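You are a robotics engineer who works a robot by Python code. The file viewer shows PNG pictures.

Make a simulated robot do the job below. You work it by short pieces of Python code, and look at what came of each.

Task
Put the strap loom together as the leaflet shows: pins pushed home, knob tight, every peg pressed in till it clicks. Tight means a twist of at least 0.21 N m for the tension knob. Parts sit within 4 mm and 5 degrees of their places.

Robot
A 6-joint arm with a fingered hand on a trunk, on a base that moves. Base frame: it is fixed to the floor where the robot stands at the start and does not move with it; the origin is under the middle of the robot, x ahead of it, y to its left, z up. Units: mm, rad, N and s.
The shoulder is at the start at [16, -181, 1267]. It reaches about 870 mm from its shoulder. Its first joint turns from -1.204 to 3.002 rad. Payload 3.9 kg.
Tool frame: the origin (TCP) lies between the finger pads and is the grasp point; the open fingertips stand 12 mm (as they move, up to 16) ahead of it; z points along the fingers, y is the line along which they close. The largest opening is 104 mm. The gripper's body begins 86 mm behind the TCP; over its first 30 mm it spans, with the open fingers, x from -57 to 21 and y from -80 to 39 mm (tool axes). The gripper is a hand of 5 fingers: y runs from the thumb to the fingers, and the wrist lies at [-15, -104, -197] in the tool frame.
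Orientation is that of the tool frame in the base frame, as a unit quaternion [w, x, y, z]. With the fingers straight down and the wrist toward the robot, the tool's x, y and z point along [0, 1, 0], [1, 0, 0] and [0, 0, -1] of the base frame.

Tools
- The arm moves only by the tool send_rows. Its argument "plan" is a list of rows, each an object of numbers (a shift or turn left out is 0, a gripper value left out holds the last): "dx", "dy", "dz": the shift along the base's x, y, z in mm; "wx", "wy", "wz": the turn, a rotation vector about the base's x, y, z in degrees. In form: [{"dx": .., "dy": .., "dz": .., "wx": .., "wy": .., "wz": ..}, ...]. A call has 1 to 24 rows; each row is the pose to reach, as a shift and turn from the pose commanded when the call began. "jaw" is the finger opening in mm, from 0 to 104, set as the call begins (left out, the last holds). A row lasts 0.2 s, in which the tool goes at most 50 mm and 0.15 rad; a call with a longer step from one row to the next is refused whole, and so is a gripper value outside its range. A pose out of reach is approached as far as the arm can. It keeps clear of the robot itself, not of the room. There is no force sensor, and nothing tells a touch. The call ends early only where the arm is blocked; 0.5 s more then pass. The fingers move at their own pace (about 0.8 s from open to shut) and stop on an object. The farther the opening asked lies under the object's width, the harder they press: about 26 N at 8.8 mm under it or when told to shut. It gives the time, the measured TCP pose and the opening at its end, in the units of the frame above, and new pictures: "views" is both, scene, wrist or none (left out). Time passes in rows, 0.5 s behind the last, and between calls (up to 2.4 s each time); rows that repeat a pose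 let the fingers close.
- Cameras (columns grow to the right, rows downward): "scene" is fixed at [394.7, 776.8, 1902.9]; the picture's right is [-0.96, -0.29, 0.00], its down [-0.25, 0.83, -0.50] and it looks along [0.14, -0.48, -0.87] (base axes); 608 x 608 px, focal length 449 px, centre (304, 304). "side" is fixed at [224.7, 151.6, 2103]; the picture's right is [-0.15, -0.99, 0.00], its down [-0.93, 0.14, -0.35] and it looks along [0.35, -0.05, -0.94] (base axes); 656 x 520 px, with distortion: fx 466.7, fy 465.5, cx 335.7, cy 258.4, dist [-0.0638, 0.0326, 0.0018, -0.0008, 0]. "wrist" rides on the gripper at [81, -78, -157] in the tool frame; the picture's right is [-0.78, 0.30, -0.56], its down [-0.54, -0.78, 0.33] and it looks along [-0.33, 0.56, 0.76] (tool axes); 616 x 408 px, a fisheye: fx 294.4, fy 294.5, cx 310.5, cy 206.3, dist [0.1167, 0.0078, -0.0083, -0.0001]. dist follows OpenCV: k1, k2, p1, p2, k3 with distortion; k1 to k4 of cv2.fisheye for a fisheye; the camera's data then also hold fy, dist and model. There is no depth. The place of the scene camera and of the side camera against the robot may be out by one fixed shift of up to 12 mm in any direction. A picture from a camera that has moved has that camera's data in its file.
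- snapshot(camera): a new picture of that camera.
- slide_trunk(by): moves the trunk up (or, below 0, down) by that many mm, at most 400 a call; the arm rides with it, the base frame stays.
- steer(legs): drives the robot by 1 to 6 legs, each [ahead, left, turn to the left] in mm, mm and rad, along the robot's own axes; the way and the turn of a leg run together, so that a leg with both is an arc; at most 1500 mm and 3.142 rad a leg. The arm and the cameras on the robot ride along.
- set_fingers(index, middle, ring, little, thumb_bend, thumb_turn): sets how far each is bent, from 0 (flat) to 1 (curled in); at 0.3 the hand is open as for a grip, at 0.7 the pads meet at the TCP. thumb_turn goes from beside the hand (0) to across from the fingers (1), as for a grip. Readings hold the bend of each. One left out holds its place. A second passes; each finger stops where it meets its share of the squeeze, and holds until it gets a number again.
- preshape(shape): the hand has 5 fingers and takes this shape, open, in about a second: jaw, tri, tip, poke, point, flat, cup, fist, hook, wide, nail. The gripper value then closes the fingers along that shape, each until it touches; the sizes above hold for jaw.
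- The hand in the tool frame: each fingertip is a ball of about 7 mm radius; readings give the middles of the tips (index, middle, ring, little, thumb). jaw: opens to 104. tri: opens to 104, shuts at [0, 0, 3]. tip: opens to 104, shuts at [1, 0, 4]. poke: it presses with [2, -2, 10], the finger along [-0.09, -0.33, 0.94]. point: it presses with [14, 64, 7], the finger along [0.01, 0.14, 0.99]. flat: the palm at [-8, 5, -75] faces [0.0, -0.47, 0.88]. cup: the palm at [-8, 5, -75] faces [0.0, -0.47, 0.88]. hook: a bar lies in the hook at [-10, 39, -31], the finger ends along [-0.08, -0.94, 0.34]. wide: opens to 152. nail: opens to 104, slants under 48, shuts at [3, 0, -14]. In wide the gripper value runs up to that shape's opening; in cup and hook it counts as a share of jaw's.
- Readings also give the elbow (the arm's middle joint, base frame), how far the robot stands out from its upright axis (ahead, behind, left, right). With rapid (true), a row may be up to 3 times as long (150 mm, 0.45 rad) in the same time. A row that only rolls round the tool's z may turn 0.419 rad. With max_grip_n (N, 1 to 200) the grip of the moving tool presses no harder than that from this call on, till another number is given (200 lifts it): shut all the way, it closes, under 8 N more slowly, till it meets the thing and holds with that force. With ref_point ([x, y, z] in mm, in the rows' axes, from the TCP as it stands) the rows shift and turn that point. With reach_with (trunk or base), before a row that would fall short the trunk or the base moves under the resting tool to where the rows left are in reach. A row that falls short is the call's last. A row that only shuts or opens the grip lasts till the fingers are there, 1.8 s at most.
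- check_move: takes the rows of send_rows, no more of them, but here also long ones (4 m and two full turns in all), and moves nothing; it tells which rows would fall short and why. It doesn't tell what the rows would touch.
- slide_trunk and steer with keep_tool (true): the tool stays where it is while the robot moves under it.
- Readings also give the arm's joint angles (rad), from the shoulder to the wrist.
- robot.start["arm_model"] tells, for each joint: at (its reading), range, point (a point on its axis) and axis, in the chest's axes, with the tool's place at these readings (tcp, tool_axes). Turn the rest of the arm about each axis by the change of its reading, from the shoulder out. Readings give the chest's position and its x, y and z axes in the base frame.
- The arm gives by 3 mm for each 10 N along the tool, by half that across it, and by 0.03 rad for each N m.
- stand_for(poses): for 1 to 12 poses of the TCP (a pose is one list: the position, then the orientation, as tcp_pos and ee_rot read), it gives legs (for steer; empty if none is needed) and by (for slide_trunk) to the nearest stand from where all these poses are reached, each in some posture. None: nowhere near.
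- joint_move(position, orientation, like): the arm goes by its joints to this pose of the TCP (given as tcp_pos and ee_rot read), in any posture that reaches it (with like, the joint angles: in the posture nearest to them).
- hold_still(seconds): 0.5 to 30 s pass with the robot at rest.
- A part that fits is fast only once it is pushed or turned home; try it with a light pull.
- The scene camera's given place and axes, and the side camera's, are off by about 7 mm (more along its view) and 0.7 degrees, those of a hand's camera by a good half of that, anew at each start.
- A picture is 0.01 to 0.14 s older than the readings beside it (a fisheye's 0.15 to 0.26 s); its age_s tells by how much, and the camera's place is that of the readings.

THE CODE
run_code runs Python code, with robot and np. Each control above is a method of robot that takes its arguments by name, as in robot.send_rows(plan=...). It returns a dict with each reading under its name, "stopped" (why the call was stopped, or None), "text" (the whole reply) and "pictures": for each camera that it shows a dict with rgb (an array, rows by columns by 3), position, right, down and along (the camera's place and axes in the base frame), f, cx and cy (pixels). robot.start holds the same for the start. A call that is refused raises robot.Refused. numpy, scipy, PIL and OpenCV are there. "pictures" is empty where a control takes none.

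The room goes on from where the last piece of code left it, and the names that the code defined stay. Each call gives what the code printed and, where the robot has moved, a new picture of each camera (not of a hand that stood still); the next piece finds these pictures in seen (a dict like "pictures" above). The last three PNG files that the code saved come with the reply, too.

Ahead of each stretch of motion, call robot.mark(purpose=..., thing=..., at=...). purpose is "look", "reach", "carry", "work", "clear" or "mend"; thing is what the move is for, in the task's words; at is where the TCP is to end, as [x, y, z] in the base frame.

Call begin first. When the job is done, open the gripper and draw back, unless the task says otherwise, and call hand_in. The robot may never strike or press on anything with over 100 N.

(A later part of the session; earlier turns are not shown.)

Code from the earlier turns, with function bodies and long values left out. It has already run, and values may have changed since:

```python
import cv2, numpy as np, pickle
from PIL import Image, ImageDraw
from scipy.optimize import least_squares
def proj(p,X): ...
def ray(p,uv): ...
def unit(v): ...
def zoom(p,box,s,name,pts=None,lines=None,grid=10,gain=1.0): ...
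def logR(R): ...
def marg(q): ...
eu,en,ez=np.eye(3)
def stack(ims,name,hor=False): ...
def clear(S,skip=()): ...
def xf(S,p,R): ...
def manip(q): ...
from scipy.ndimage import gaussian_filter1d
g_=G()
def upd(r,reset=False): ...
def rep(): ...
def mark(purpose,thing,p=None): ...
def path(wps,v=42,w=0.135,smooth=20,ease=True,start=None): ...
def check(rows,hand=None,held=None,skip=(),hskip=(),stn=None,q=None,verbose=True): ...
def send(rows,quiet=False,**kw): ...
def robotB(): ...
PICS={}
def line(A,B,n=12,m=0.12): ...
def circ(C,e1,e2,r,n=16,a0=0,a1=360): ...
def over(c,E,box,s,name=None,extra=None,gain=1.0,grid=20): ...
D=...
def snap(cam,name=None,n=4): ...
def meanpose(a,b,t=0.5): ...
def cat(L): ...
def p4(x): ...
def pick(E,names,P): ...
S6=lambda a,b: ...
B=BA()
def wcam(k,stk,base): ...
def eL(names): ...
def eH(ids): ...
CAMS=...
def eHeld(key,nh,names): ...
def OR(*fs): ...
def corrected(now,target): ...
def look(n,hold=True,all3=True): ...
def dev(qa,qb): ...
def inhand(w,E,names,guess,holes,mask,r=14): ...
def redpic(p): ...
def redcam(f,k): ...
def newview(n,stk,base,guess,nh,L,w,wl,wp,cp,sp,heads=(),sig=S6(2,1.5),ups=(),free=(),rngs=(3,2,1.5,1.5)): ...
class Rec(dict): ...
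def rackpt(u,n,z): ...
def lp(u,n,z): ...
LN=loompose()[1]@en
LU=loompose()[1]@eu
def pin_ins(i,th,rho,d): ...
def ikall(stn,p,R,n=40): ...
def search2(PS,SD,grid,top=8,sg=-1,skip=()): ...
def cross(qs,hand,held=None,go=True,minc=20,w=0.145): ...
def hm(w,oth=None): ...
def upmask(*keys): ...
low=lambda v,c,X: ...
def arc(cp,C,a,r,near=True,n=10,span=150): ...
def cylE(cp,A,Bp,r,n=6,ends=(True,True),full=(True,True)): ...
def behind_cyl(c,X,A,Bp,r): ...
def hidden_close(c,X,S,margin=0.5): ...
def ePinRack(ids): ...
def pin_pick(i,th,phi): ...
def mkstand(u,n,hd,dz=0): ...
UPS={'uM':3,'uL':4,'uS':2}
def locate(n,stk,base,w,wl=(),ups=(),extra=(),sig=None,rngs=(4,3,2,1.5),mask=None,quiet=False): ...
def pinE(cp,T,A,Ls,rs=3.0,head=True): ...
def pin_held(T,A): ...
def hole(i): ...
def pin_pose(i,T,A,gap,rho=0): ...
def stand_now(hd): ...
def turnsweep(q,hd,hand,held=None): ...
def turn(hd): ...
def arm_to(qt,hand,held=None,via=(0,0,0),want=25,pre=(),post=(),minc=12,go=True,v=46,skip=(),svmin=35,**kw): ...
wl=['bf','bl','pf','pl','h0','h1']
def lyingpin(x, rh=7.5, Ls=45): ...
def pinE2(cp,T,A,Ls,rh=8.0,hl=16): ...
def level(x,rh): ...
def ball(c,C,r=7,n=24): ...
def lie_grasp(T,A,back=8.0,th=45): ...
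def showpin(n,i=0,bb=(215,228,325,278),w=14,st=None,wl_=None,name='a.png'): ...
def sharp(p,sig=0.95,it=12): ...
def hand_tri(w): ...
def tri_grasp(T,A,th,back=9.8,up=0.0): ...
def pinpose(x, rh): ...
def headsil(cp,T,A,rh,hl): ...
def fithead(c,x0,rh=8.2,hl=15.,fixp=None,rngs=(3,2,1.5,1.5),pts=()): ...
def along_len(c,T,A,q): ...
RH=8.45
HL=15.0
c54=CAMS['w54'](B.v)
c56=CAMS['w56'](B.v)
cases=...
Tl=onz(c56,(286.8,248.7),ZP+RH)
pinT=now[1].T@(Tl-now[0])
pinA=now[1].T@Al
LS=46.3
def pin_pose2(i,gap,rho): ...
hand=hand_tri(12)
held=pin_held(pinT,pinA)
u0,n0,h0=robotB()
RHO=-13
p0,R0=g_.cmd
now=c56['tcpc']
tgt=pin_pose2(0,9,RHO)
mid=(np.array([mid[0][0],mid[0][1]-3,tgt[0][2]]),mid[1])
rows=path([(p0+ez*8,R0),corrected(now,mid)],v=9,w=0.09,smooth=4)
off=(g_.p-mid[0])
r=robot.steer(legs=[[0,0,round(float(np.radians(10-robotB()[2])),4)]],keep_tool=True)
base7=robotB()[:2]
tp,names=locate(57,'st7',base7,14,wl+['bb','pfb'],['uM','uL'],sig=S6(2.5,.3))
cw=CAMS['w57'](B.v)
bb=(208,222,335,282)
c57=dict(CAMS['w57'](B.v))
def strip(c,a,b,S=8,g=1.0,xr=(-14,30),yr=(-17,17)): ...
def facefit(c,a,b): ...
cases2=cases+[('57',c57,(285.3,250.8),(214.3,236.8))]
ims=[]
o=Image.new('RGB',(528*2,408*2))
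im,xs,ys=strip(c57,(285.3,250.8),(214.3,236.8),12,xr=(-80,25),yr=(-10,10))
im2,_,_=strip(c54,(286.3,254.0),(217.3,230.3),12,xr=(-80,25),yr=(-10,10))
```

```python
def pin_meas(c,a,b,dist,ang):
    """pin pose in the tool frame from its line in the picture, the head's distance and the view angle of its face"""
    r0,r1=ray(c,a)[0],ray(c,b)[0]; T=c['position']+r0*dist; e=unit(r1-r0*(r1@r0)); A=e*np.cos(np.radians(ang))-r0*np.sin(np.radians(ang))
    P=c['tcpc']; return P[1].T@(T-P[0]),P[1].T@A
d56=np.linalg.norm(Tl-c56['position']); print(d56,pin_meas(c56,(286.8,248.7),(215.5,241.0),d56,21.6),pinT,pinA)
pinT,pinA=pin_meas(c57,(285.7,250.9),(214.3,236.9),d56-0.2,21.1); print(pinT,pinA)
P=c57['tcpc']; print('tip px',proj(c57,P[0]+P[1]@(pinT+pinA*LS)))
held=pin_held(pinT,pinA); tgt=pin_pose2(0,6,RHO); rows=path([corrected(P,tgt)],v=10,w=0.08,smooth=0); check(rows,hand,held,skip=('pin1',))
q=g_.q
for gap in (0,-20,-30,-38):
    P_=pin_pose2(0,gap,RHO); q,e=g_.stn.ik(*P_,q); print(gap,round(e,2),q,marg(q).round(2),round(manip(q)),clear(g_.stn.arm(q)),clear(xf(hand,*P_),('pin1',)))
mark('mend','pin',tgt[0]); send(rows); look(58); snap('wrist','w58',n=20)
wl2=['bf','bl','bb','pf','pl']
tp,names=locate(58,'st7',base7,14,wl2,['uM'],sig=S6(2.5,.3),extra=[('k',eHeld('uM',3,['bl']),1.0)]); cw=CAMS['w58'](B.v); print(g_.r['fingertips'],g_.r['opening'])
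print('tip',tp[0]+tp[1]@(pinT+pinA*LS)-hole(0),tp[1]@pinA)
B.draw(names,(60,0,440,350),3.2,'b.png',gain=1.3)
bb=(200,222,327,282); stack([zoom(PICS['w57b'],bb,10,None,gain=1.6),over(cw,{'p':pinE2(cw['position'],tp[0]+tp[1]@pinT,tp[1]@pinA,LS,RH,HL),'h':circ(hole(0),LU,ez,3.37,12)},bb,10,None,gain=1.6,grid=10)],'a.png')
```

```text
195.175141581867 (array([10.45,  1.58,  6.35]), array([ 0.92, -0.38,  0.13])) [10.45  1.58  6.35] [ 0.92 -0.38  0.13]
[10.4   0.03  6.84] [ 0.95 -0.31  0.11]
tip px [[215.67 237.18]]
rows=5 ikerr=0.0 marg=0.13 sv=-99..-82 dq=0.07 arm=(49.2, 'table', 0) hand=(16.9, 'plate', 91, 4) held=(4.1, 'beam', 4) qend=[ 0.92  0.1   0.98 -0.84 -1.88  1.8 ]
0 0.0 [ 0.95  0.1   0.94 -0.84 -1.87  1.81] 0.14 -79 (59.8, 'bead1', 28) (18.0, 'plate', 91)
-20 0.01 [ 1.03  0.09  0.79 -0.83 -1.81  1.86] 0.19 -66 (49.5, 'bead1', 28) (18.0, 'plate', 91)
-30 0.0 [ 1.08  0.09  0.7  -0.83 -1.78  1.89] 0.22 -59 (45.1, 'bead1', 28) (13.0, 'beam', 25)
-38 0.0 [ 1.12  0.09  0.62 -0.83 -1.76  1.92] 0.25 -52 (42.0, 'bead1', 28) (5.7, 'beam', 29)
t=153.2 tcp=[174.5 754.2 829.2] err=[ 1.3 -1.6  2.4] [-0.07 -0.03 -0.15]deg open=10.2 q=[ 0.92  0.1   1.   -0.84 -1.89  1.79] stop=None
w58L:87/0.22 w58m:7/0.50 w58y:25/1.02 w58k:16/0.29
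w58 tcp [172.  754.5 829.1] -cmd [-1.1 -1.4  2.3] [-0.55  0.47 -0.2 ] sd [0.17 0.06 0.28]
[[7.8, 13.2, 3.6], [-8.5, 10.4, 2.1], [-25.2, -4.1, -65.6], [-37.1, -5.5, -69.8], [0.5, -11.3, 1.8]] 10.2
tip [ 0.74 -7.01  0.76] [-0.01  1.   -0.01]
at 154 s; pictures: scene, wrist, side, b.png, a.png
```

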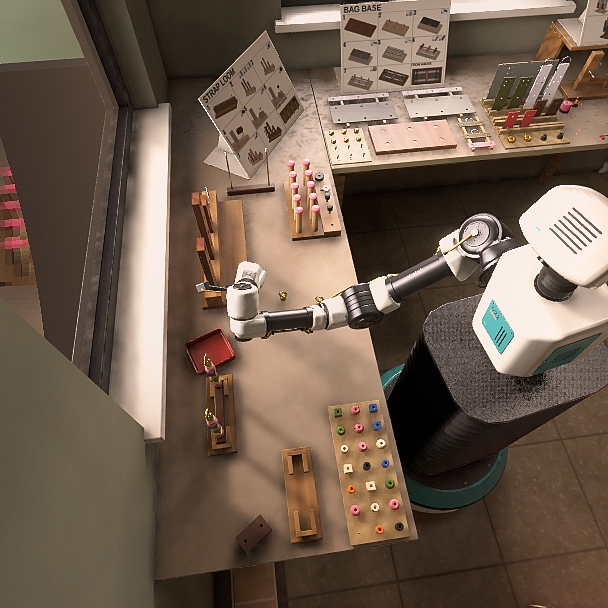

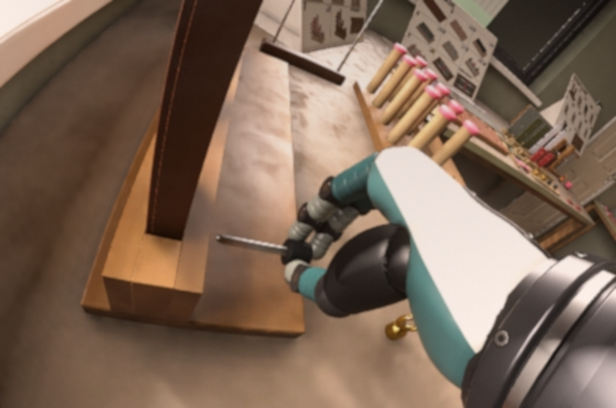

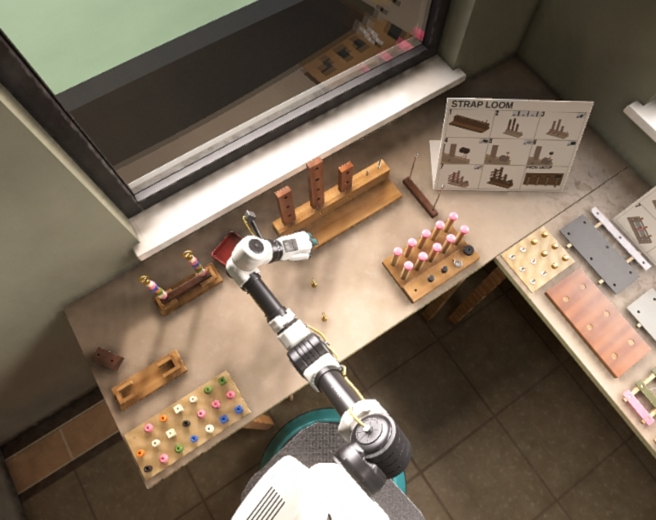

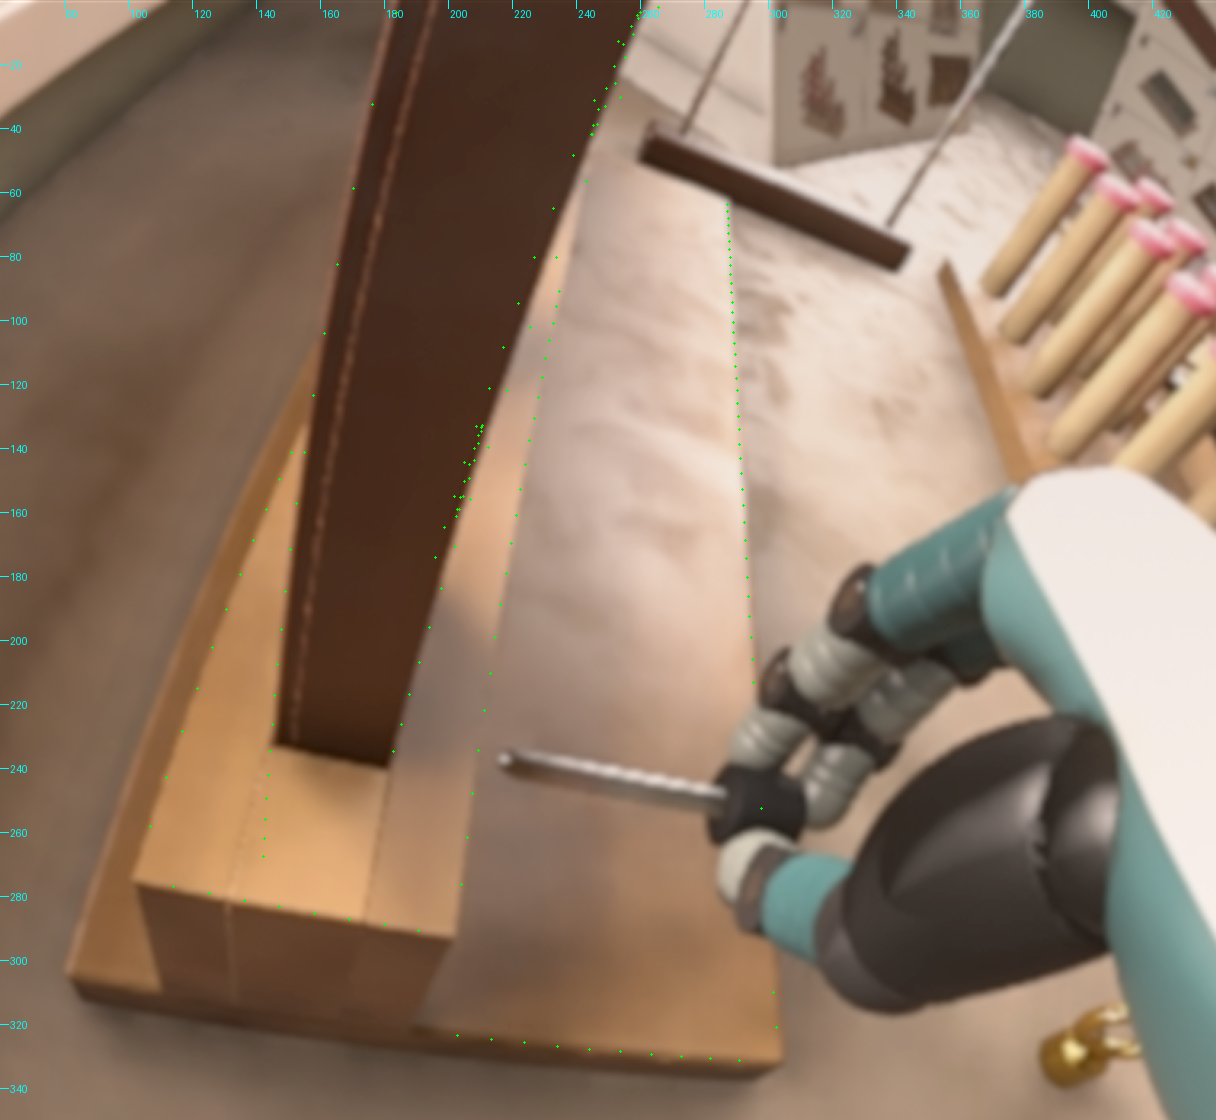

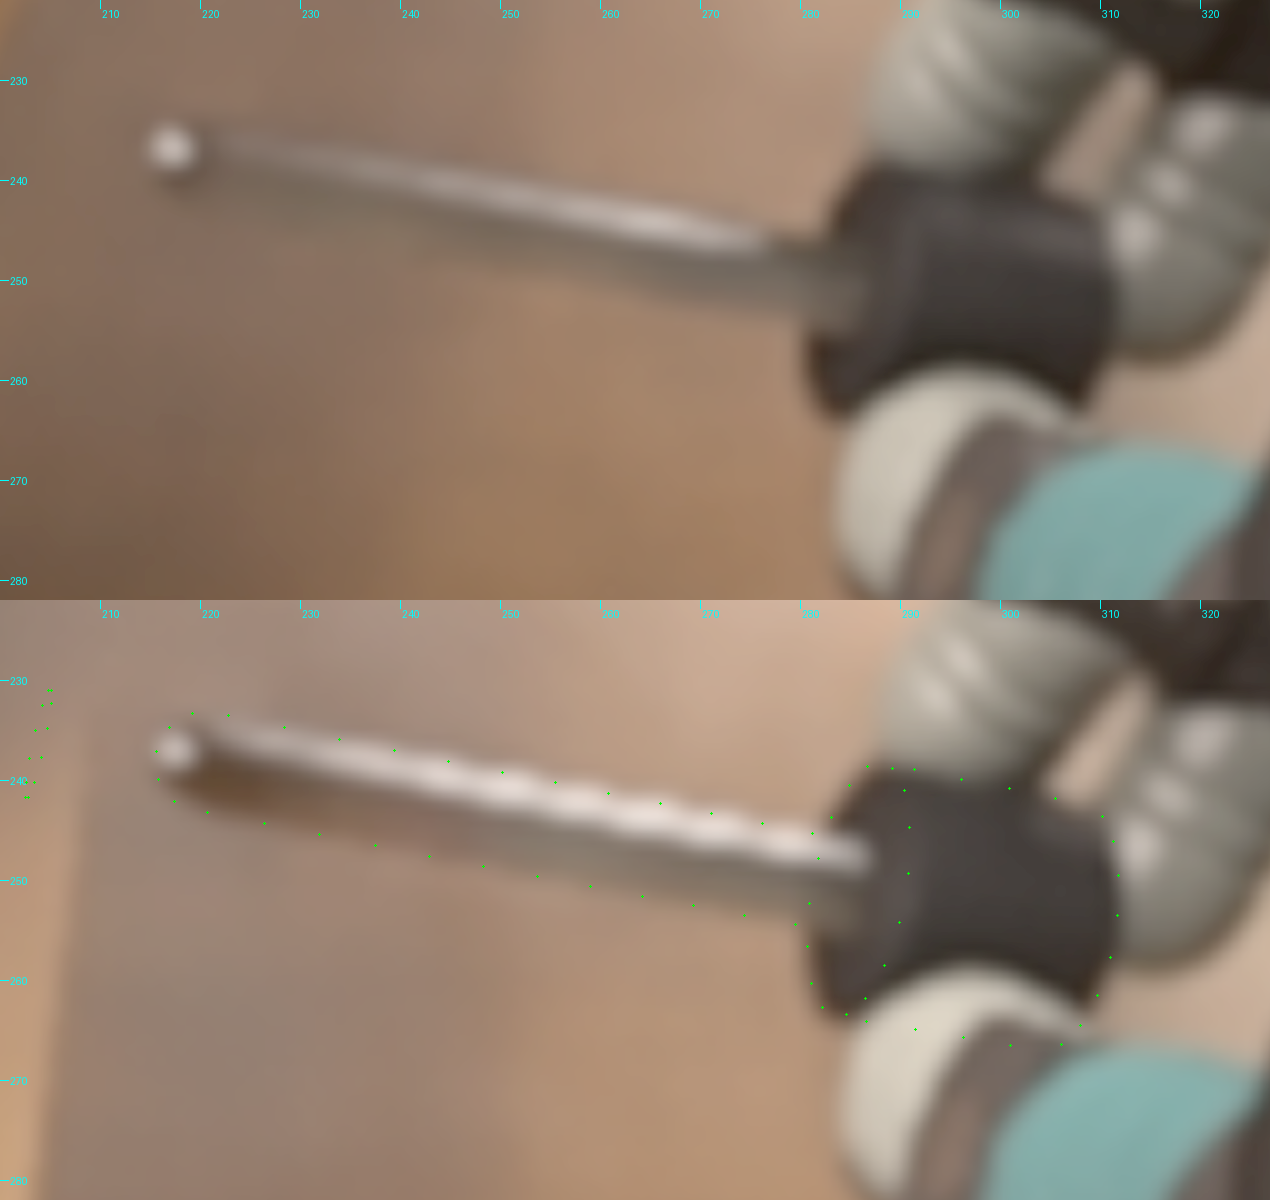

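```python
def eLine(*segs):
    return lambda v,c:pick({'a':cat([line(a,b,n,0.08) for a,b,n in segs])},['a'],p4(v['loom']))
def loc2(n,stk,base,w,items,sig=S6(2.5,.15),rngs=(3,2,1.5,1.5)):
    k='w%d'%n; CAMS[k]=wcam(k,stk,base); B.obs=[o for o in B.obs if o['name'][1:-1]!=str(n)]; B.sg['d'+k]=sig; names=[]
    for ch,f,m,wt in items: B.add(k+ch,CAMS[k],f,OR(hm(w),*m) if m else hm(w),w=wt); names.append(k+ch)
    B.solve(['d'+k],only=names,rngs=rngs); tp=CAMS[k](B.v)['tcpc']
    print(k,'tcp',tp[0].round(1),'-cmd',(tp[0]-g_.cmd[0]).round(1),np.degrees(logR(tp[1]@g_.cmd[1].T)).round(2),'sd',B.sd['d'+k][:3].round(2)); return tp,names
u0_,bn,pn_,pz,tz=D['bu0'],D['bn'],D['pn'],D['pz'],D['tz']
items=[('L',eL(['bf','bb','pf']),upmask(*UPS),1.0),
 ('e',eLine(([u0_,-bn,0],[u0_,bn,0],14),([u0_,pn_,pz],[u0_,-bn-5,pz],14),([-120.45,-8,0],[-120.45,8,0],8)),(),1.0),
 ('m',eHeld('uM',3,['fl','bl']),(low,),1.0),
 ('h',eH([(1,0),(1,1),(1,2),(1,3),(1,4)]),(),0.3)]
for its in (items,items[:3]):
    tp,names=loc2(58,'st7',base7,14,its); print('tip',tp[0]+tp[1]@(pinT+pinA*LS)-hole(0),(tp[1]@pinA).round(3))
    for o in B.obs:
        if o['name']=='w58e': print(o['r'].round(1))
B.draw(names,(60,0,440,350),3.2,'b.png',gain=1.3)
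print(B.v['dw57'][:3],B.v['dw58'][:3],B.v['dw56'][:3],B.v['dw55'][:3],B.v['dw54'][:3],B.v['dw53'][:3],B.v['dw49'][:3],B.v['st7'])
```

```text
w58L:72/0.26 w58e:36/0.50 w58m:22/0.21 w58h:43/0.59
w58 tcp [171.7 754.6 828.9] -cmd [-1.5 -1.3  2.2] [-0.16  0.32 -0.2 ] sd [0.14 0.07 0.29]
tip [ 0.42 -6.86  0.99] [-0.01  1.   -0.  ]
[ 1.7  1.4  1.7  1.2  0.5  0.7  0.7  1.1  1.2  1.6  1.3  1.2  1.5  1.4 -0.1 -0.6 -0.5 -0.5  1.1 -0.9 -0.6  0.8 -1.  -0.5 -0.2 -1.5 -1.3 -1.2 -0.5 -0.8 -0.6
 -0.5 -0.9 -0.5 -0.8 -0.8]
w58L:73/0.17 w58e:25/0.26 w58m:28/0.17
w58 tcp [171.4 754.6 829.6] -cmd [-1.8 -1.2  2.9] [-0.22  0.12 -0.06] sd [0.14 0.07 0.29]
tip [-0.04 -6.84  1.63] [-0.01  1.   -0.  ]
[ 2.   2.2  2.3  0.  -0.5 -0.4 -0.3  1.3 -0.6 -0.3  1.2 -0.7 -0.2  0.2 -1.1 -0.8 -0.8  0.3  0.1  0.3  0.4  0.1  0.4  0.1  0.2]
[-0.48 -0.54  0.19] [-1.43  0.2   0.14] [-0.39 -1.04 -0.02] [-0.38 -1.12  0.07] [-1.47 -0.43 -0.4 ] [-0.82 -0.55 -0.05] [-0.23 -0.14 -1.2 ] [-2.17  0.71  1.08 -0.05]
at 154 s; pictures: b.png
```

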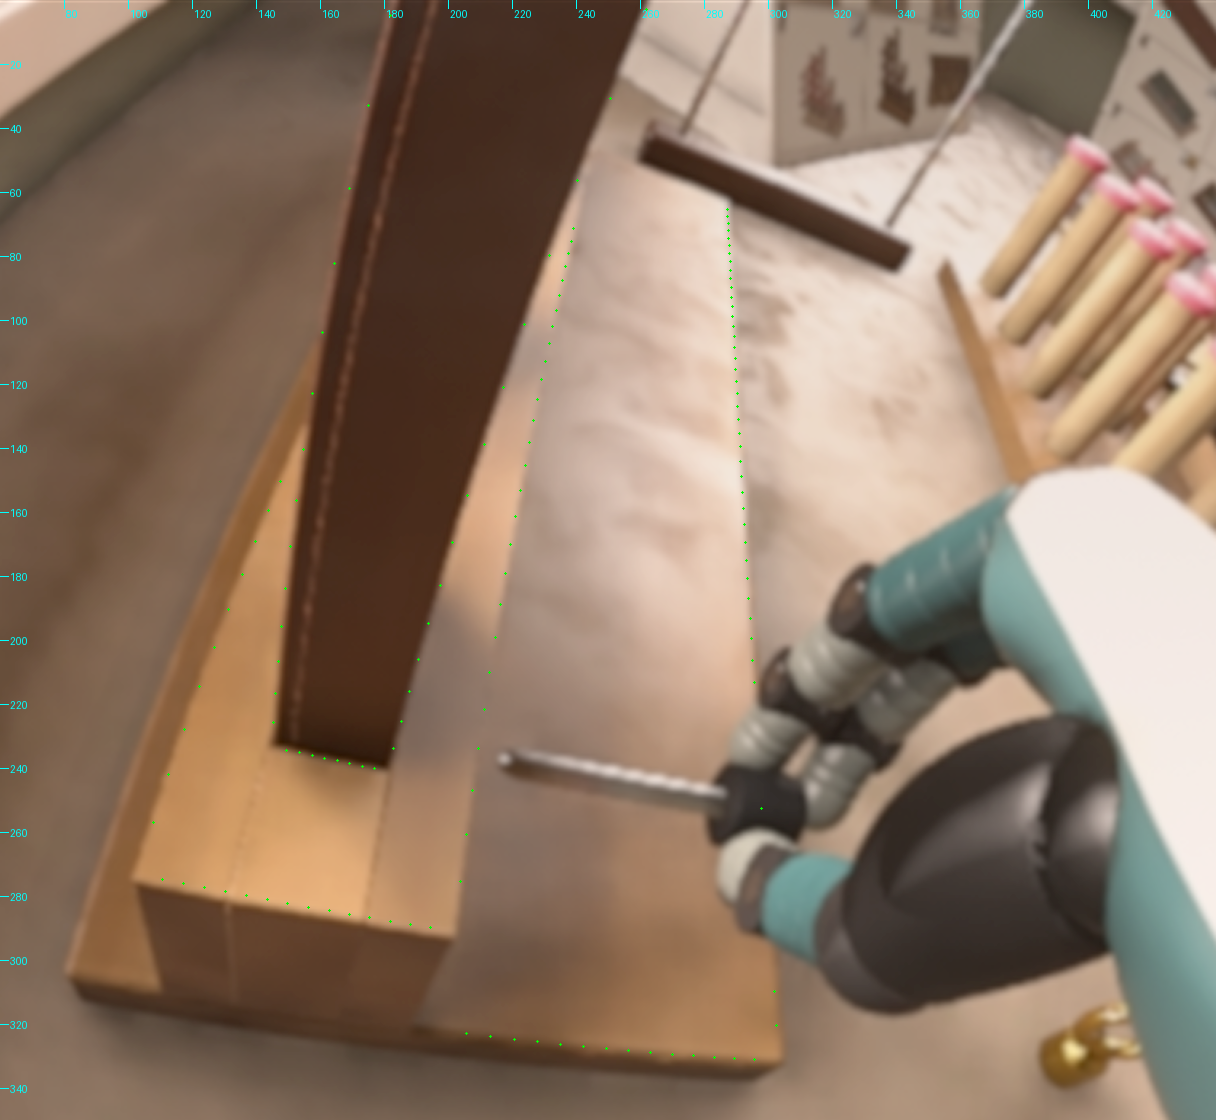

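```python
p0,R0=g_.cmd; c_=np.array([-0.35,0,-1.1]); mark('work','pin',p0+LN*40)
send([(p0+c_+LN*2.5,R0),(p0+c_+LN*5,R0)])
def chk(n,old=None):
    look(n,all3=False); snap('wrist','w%d'%n,n=10)
    for its in (items,items[:3]):
        tp,names=loc2(n,'st7',base7,14,its); print('   tip',tp[0]+tp[1]@(pinT+pinA*LS)-hole(0),(tp[1]@pinA).round(3))
    cw=CAMS['w%d'%n](B.v); print(g_.r['fingertips'],g_.r['opening'])
    bb=(200,222,327,282); stack([zoom(PICS[old or 'w58'],bb,10,None,gain=1.6),over(cw,{'p':pinE2(cw['position'],tp[0]+tp[1]@pinT,tp[1]@pinA,LS,RH,HL),'h':circ(hole(0),LU,ez,3.37,12)},bb,10,None,gain=1.6,grid=10)],'a.png'); return cw
cw=chk(59)
```

```text
t=154.3 tcp=[173.  760.8 826.3] err=[ 0.2 -0.1  0.6] [0.05 0.03 0.1 ]deg open=10.2 q=[ 0.94  0.09  0.96 -0.84 -1.87  1.8 ] stop=None
w59L:66/0.18 w59e:36/0.51 w59m:25/0.19 w59h:48/0.62
w59 tcp [171.1 759.9 827.6] -cmd [-1.7 -1.   2. ] [-0.13  0.36 -0.25] sd [0.14 0.06 0.28]
   tip [-0.16 -1.58 -0.27] [-0.01  1.    0.  ]
w59L:67/0.18 w59e:36/0.59 w59m:28/0.29
w59 tcp [171.1 759.9 827.8] -cmd [-1.7 -1.   2.1] [-0.19  0.23 -0.18] sd [0.15 0.06 0.27]
   tip [-0.24 -1.59 -0.15] [-0.01  1.   -0.  ]
[[7.8, 13.2, 3.6], [-8.5, 10.4, 2.1], [-25.2, -4.1, -65.6], [-37.1, -5.5, -69.8], [0.5, -11.3, 1.8]] 10.2
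at 155 s; pictures: scene, wrist, side, a.png
```

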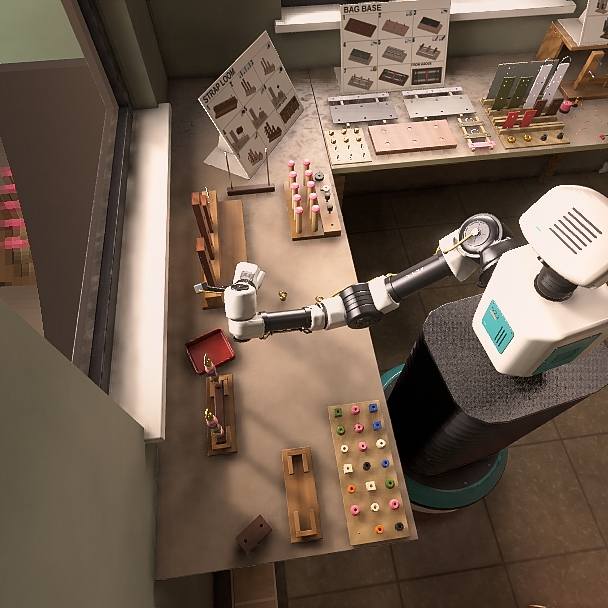

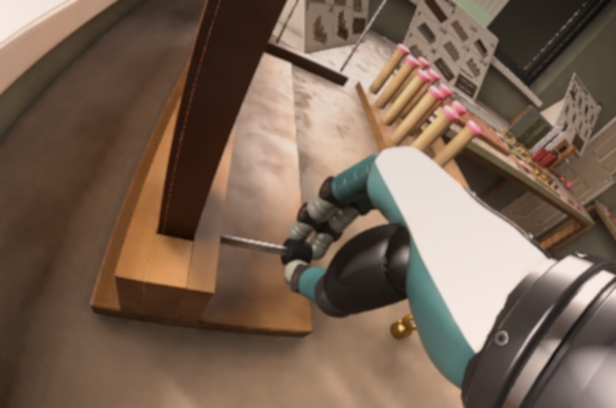

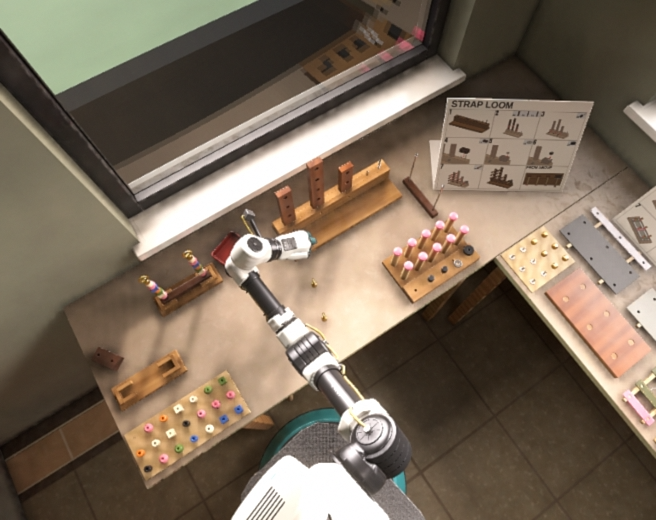

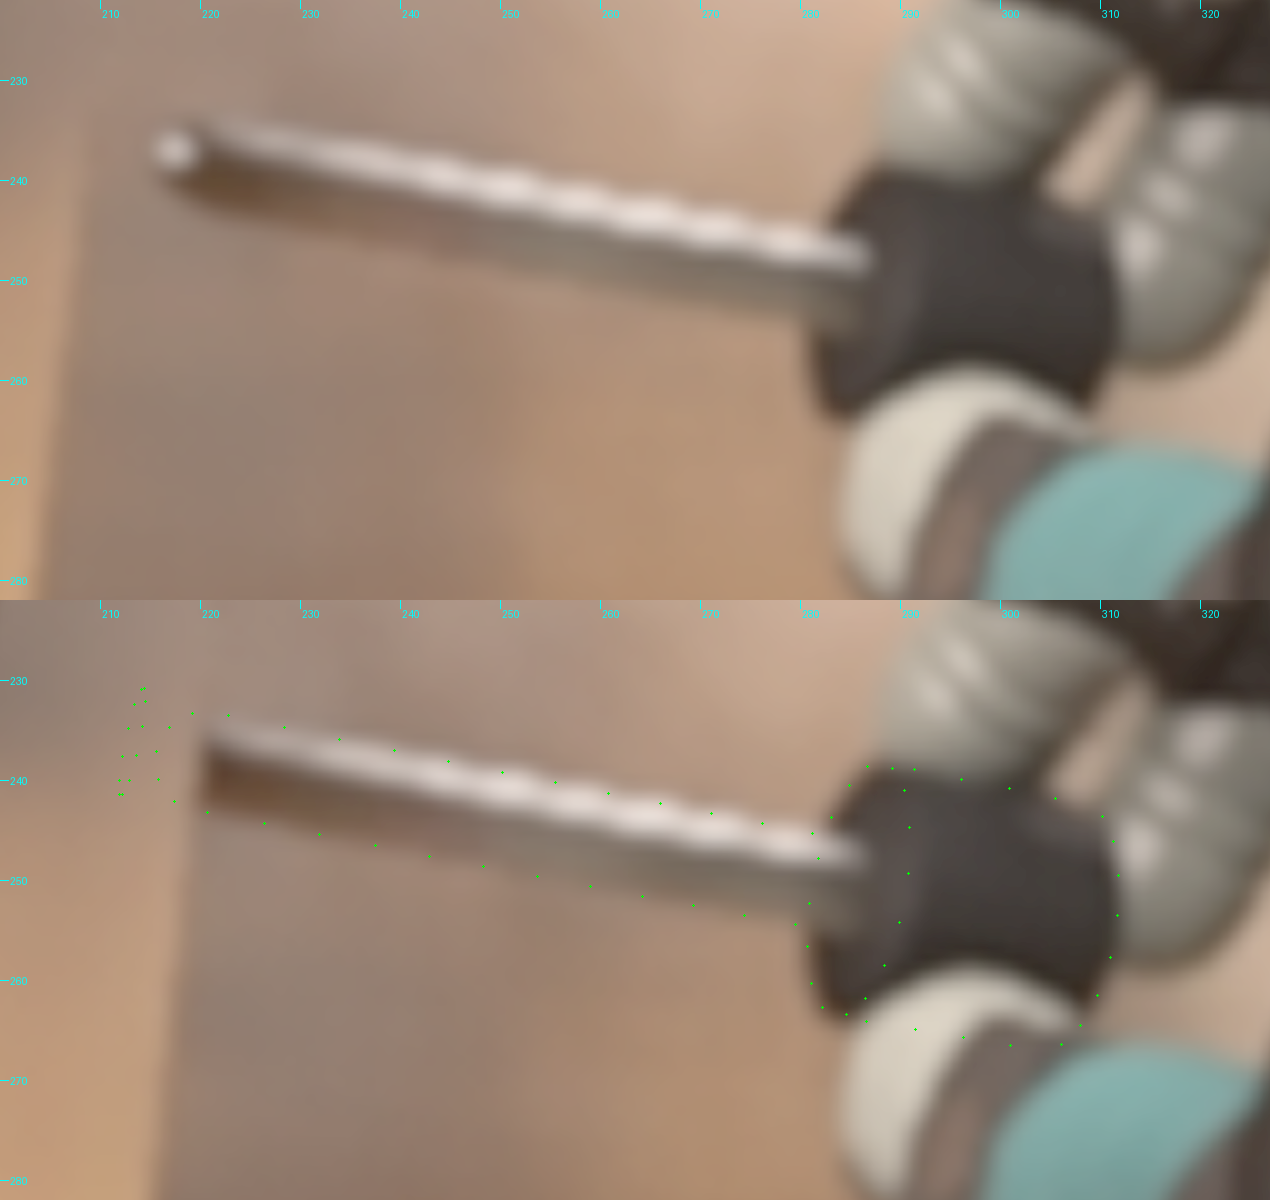

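```python
p0,R0=g_.cmd
send([(p0+LN*2.5+np.array([0.1,0,0.1]),R0),(p0+LN*5+np.array([0.1,0,0.1]),R0)]); cw=chk(60,'w59')
```

```text
t=155.5 tcp=[173.4 764.1 824.7] err=[ 0.5 -1.7 -1.1] [-0.1  -0.04  0.07]deg open=10.2 q=[ 0.95  0.09  0.94 -0.84 -1.86  1.81] stop=None
w60L:69/0.19 w60e:35/0.51 w60m:27/0.22 w60h:45/0.72
w60 tcp [171.6 764.1 827.6] -cmd [-1.2 -1.7  1.9] [-0.16  0.32 -0.2 ] sd [0.15 0.07 0.28]
   tip [ 0.31  2.65 -0.31] [-0.01  1.   -0.  ]
w60L:69/0.20 w60e:33/0.42 w60m:29/0.24
w60 tcp [171.6 764.1 827.7] -cmd [-1.3 -1.8  1.9] [-0.23  0.21 -0.14] sd [0.15 0.07 0.27]
   tip [ 0.23  2.61 -0.31] [-0.01  1.   -0.  ]
[[7.8, 13.2, 3.6], [-8.5, 10.4, 2.1], [-25.2, -4.1, -65.6], [-37.1, -5.5, -69.8], [0.5, -11.3, 1.8]] 10.2
at 156 s; pictures: scene, wrist, side, a.png
```

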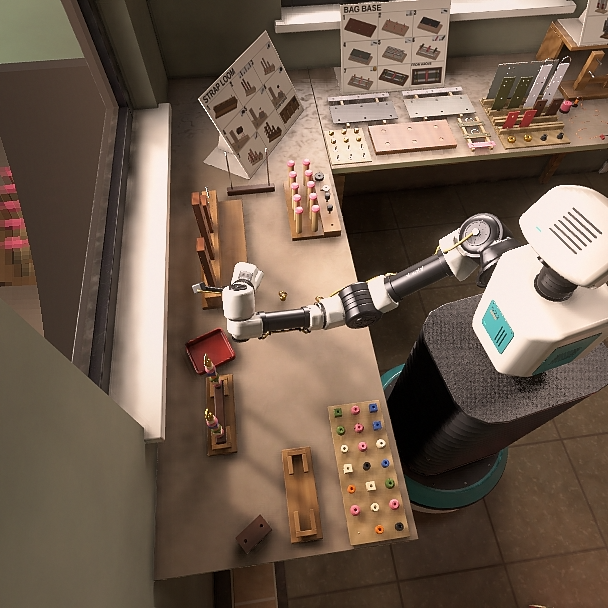

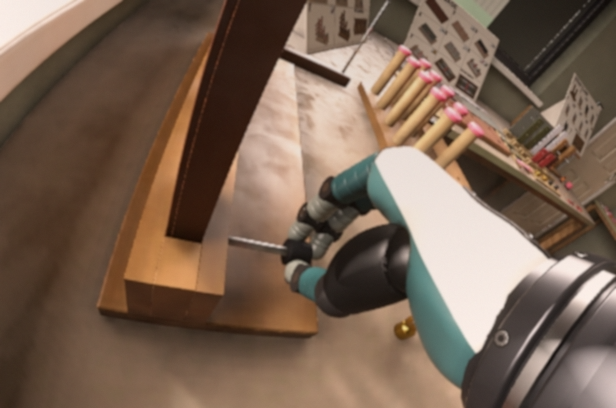

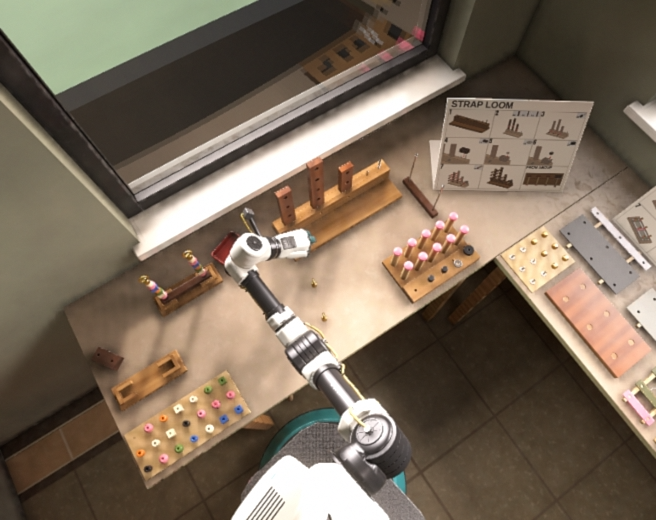

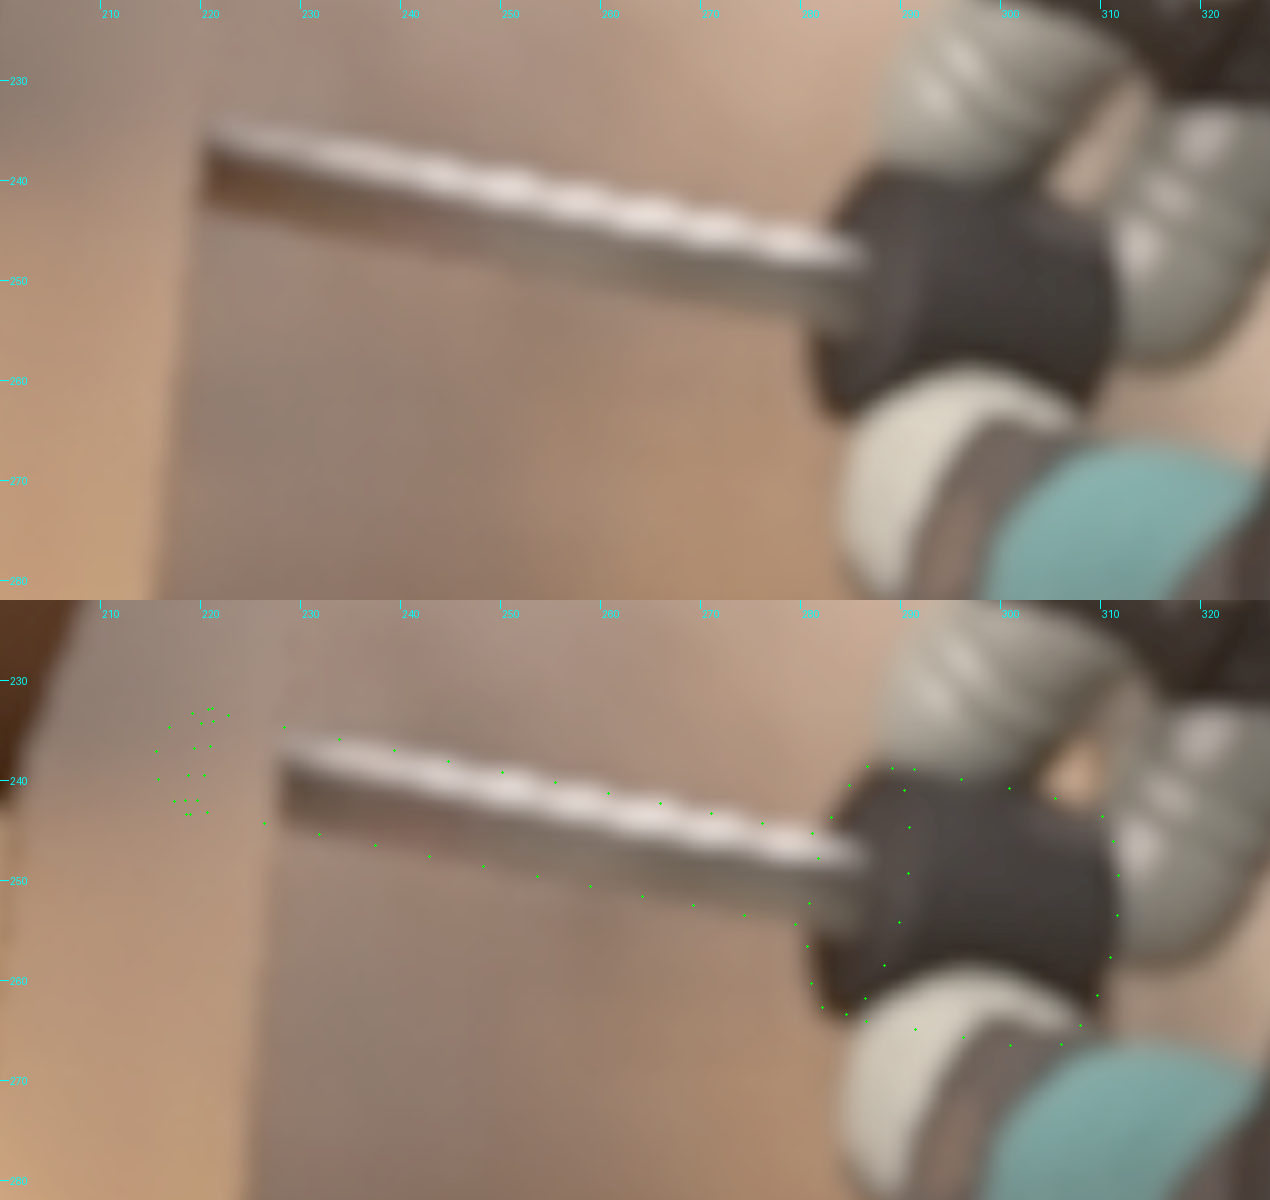

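```python
p0,R0=g_.cmd
send([(p0+LN*d,R0) for d in (3,7,10,13,17)]); cw=chk(61,'w60')
```

```text
t=157.6 tcp=[174. 782. 827.] err=[ 1.4 -0.8  1.2] [0.05 0.03 0.1 ]deg open=10.2 q=[ 1.02  0.09  0.8  -0.83 -1.82  1.86] stop=None
w61L:68/0.17 w61e:34/0.57 w61m:31/0.36 w61h:47/0.60
w61 tcp [171.7 781.8 828.4] -cmd [-0.9 -1.   2.7] [-0.17  0.3  -0.13] sd [0.17 0.08 0.32]
   tip [ 0.36 20.36  0.48] [-0.01  1.   -0.  ]
w61L:67/0.11 w61e:34/0.63 w61m:30/0.28
w61 tcp [171.8 781.8 828.5] -cmd [-0.8 -1.1  2.8] [-0.22  0.08 -0.12] sd [0.18 0.08 0.32]
   tip [ 0.49 20.34  0.58] [-0.01  1.   -0.  ]
[[7.8, 13.2, 3.6], [-8.5, 10.4, 2.1], [-25.2, -4.1, -65.6], [-37.1, -5.5, -69.8], [-1.3, -10.7, 1.6]] 10.2
at 158 s; pictures: scene, wrist, side, a.png
```

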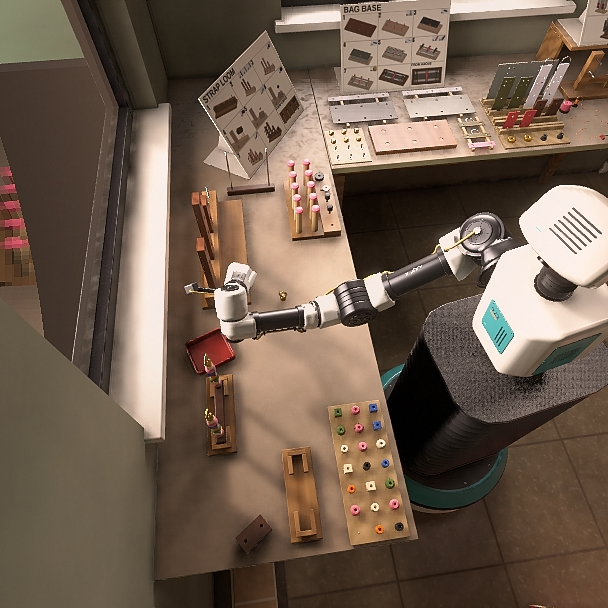

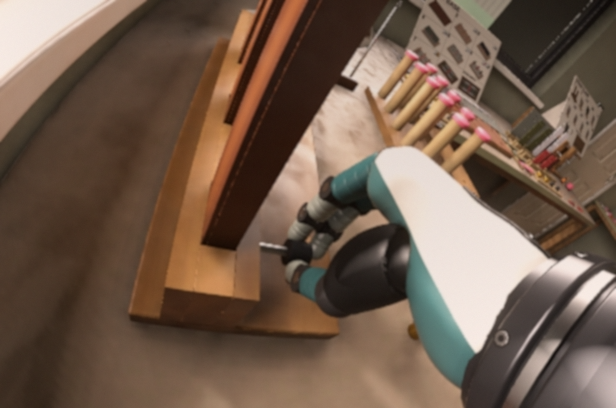

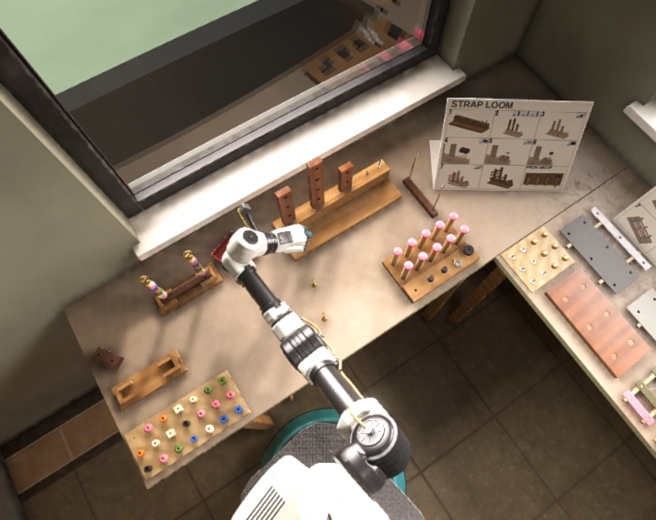

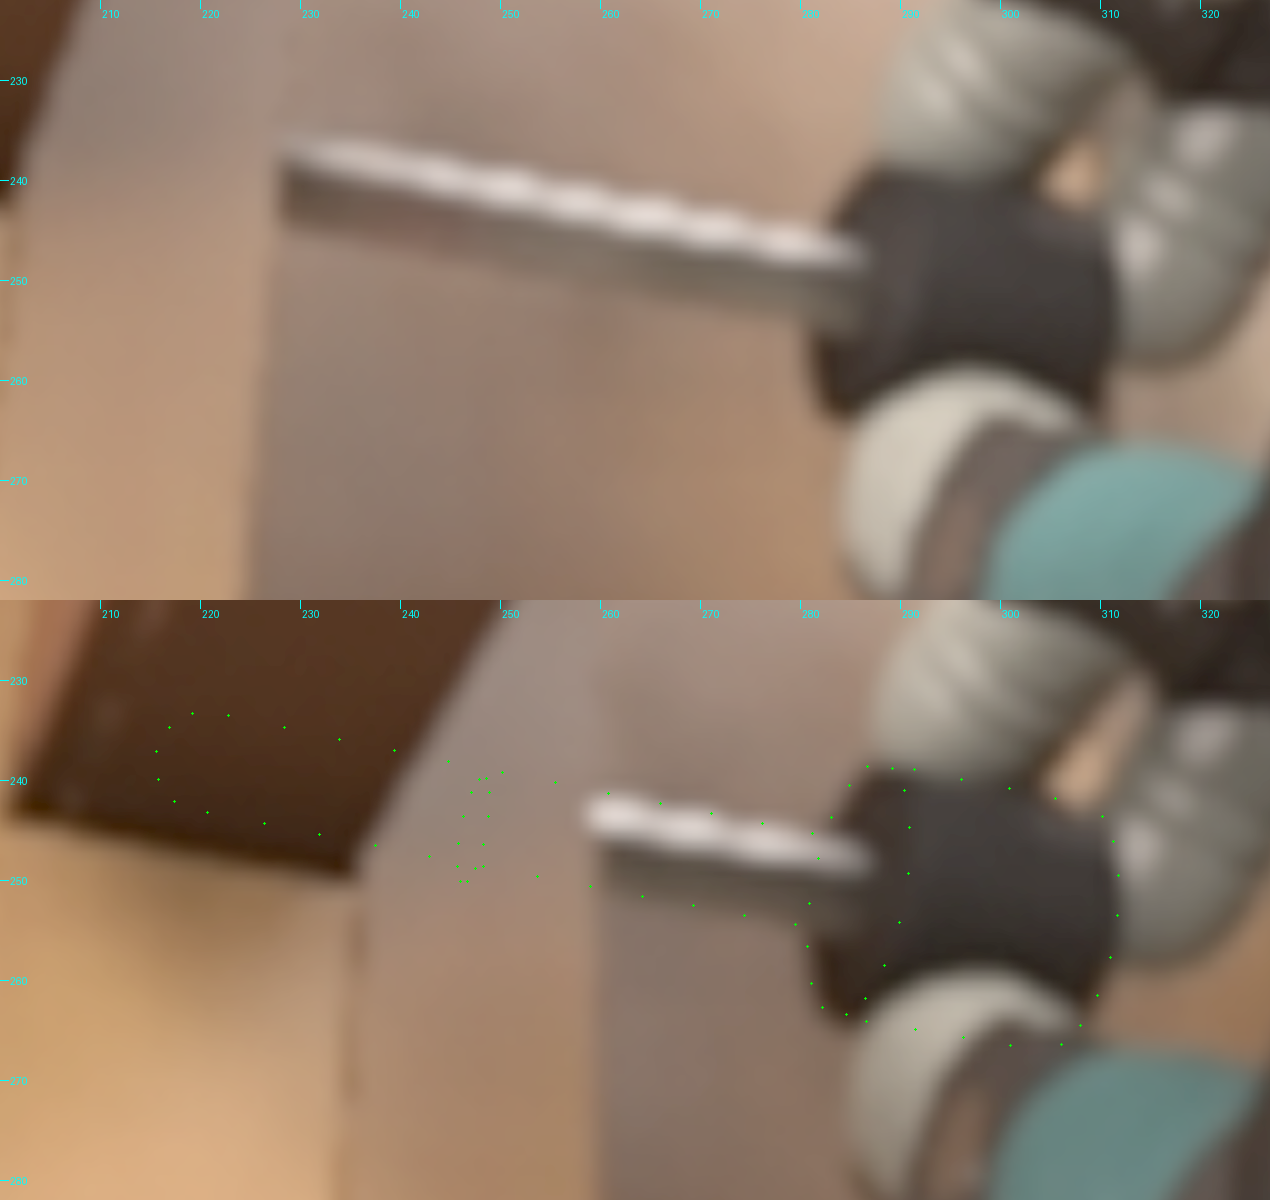

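```python
p0,R0=g_.cmd; c_=np.array([-0.3,0,-0.4])
send([(p0+LN*d+c_*d/21,R0) for d in (4,9,13,17,21)]); cw=chk(62,'w61')
```

```text
t=159.3 tcp=[173.1 802.3 825.8] err=[ 1.  -1.5  0.4] [0.05 0.03 0.1 ]deg open=10.2 q=[ 1.13  0.09  0.6  -0.83 -1.75  1.93] stop=None
w62L:43/0.28 w62e:34/0.38 w62m:34/0.26 w62h:46/0.56
w62 tcp [171.2 803.2 826.8] -cmd [-0.9 -0.6  1.5] [ 0.01  0.31 -0.19] sd [0.19 0.12 0.39]
   tip [-0.06 41.79 -0.96] [-0.01  1.    0.  ]
w62L:41/0.26 w62e:34/0.44 w62m:34/0.22
w62 tcp [171.1 803.3 827.3] -cmd [-1.1 -0.5  1.9] [-0.05  0.22 -0.18] sd [0.21 0.13 0.48]
   tip [-0.21 41.86 -0.52] [-0.01  1.    0.  ]
[[7.8, 13.2, 3.6], [-8.5, 10.4, 2.1], [-25.2, -4.1, -65.6], [-37.1, -5.5, -69.8], [-1.3, -10.7, 1.6]] 10.2
at 160 s; pictures: scene, wrist, side, a.png
```

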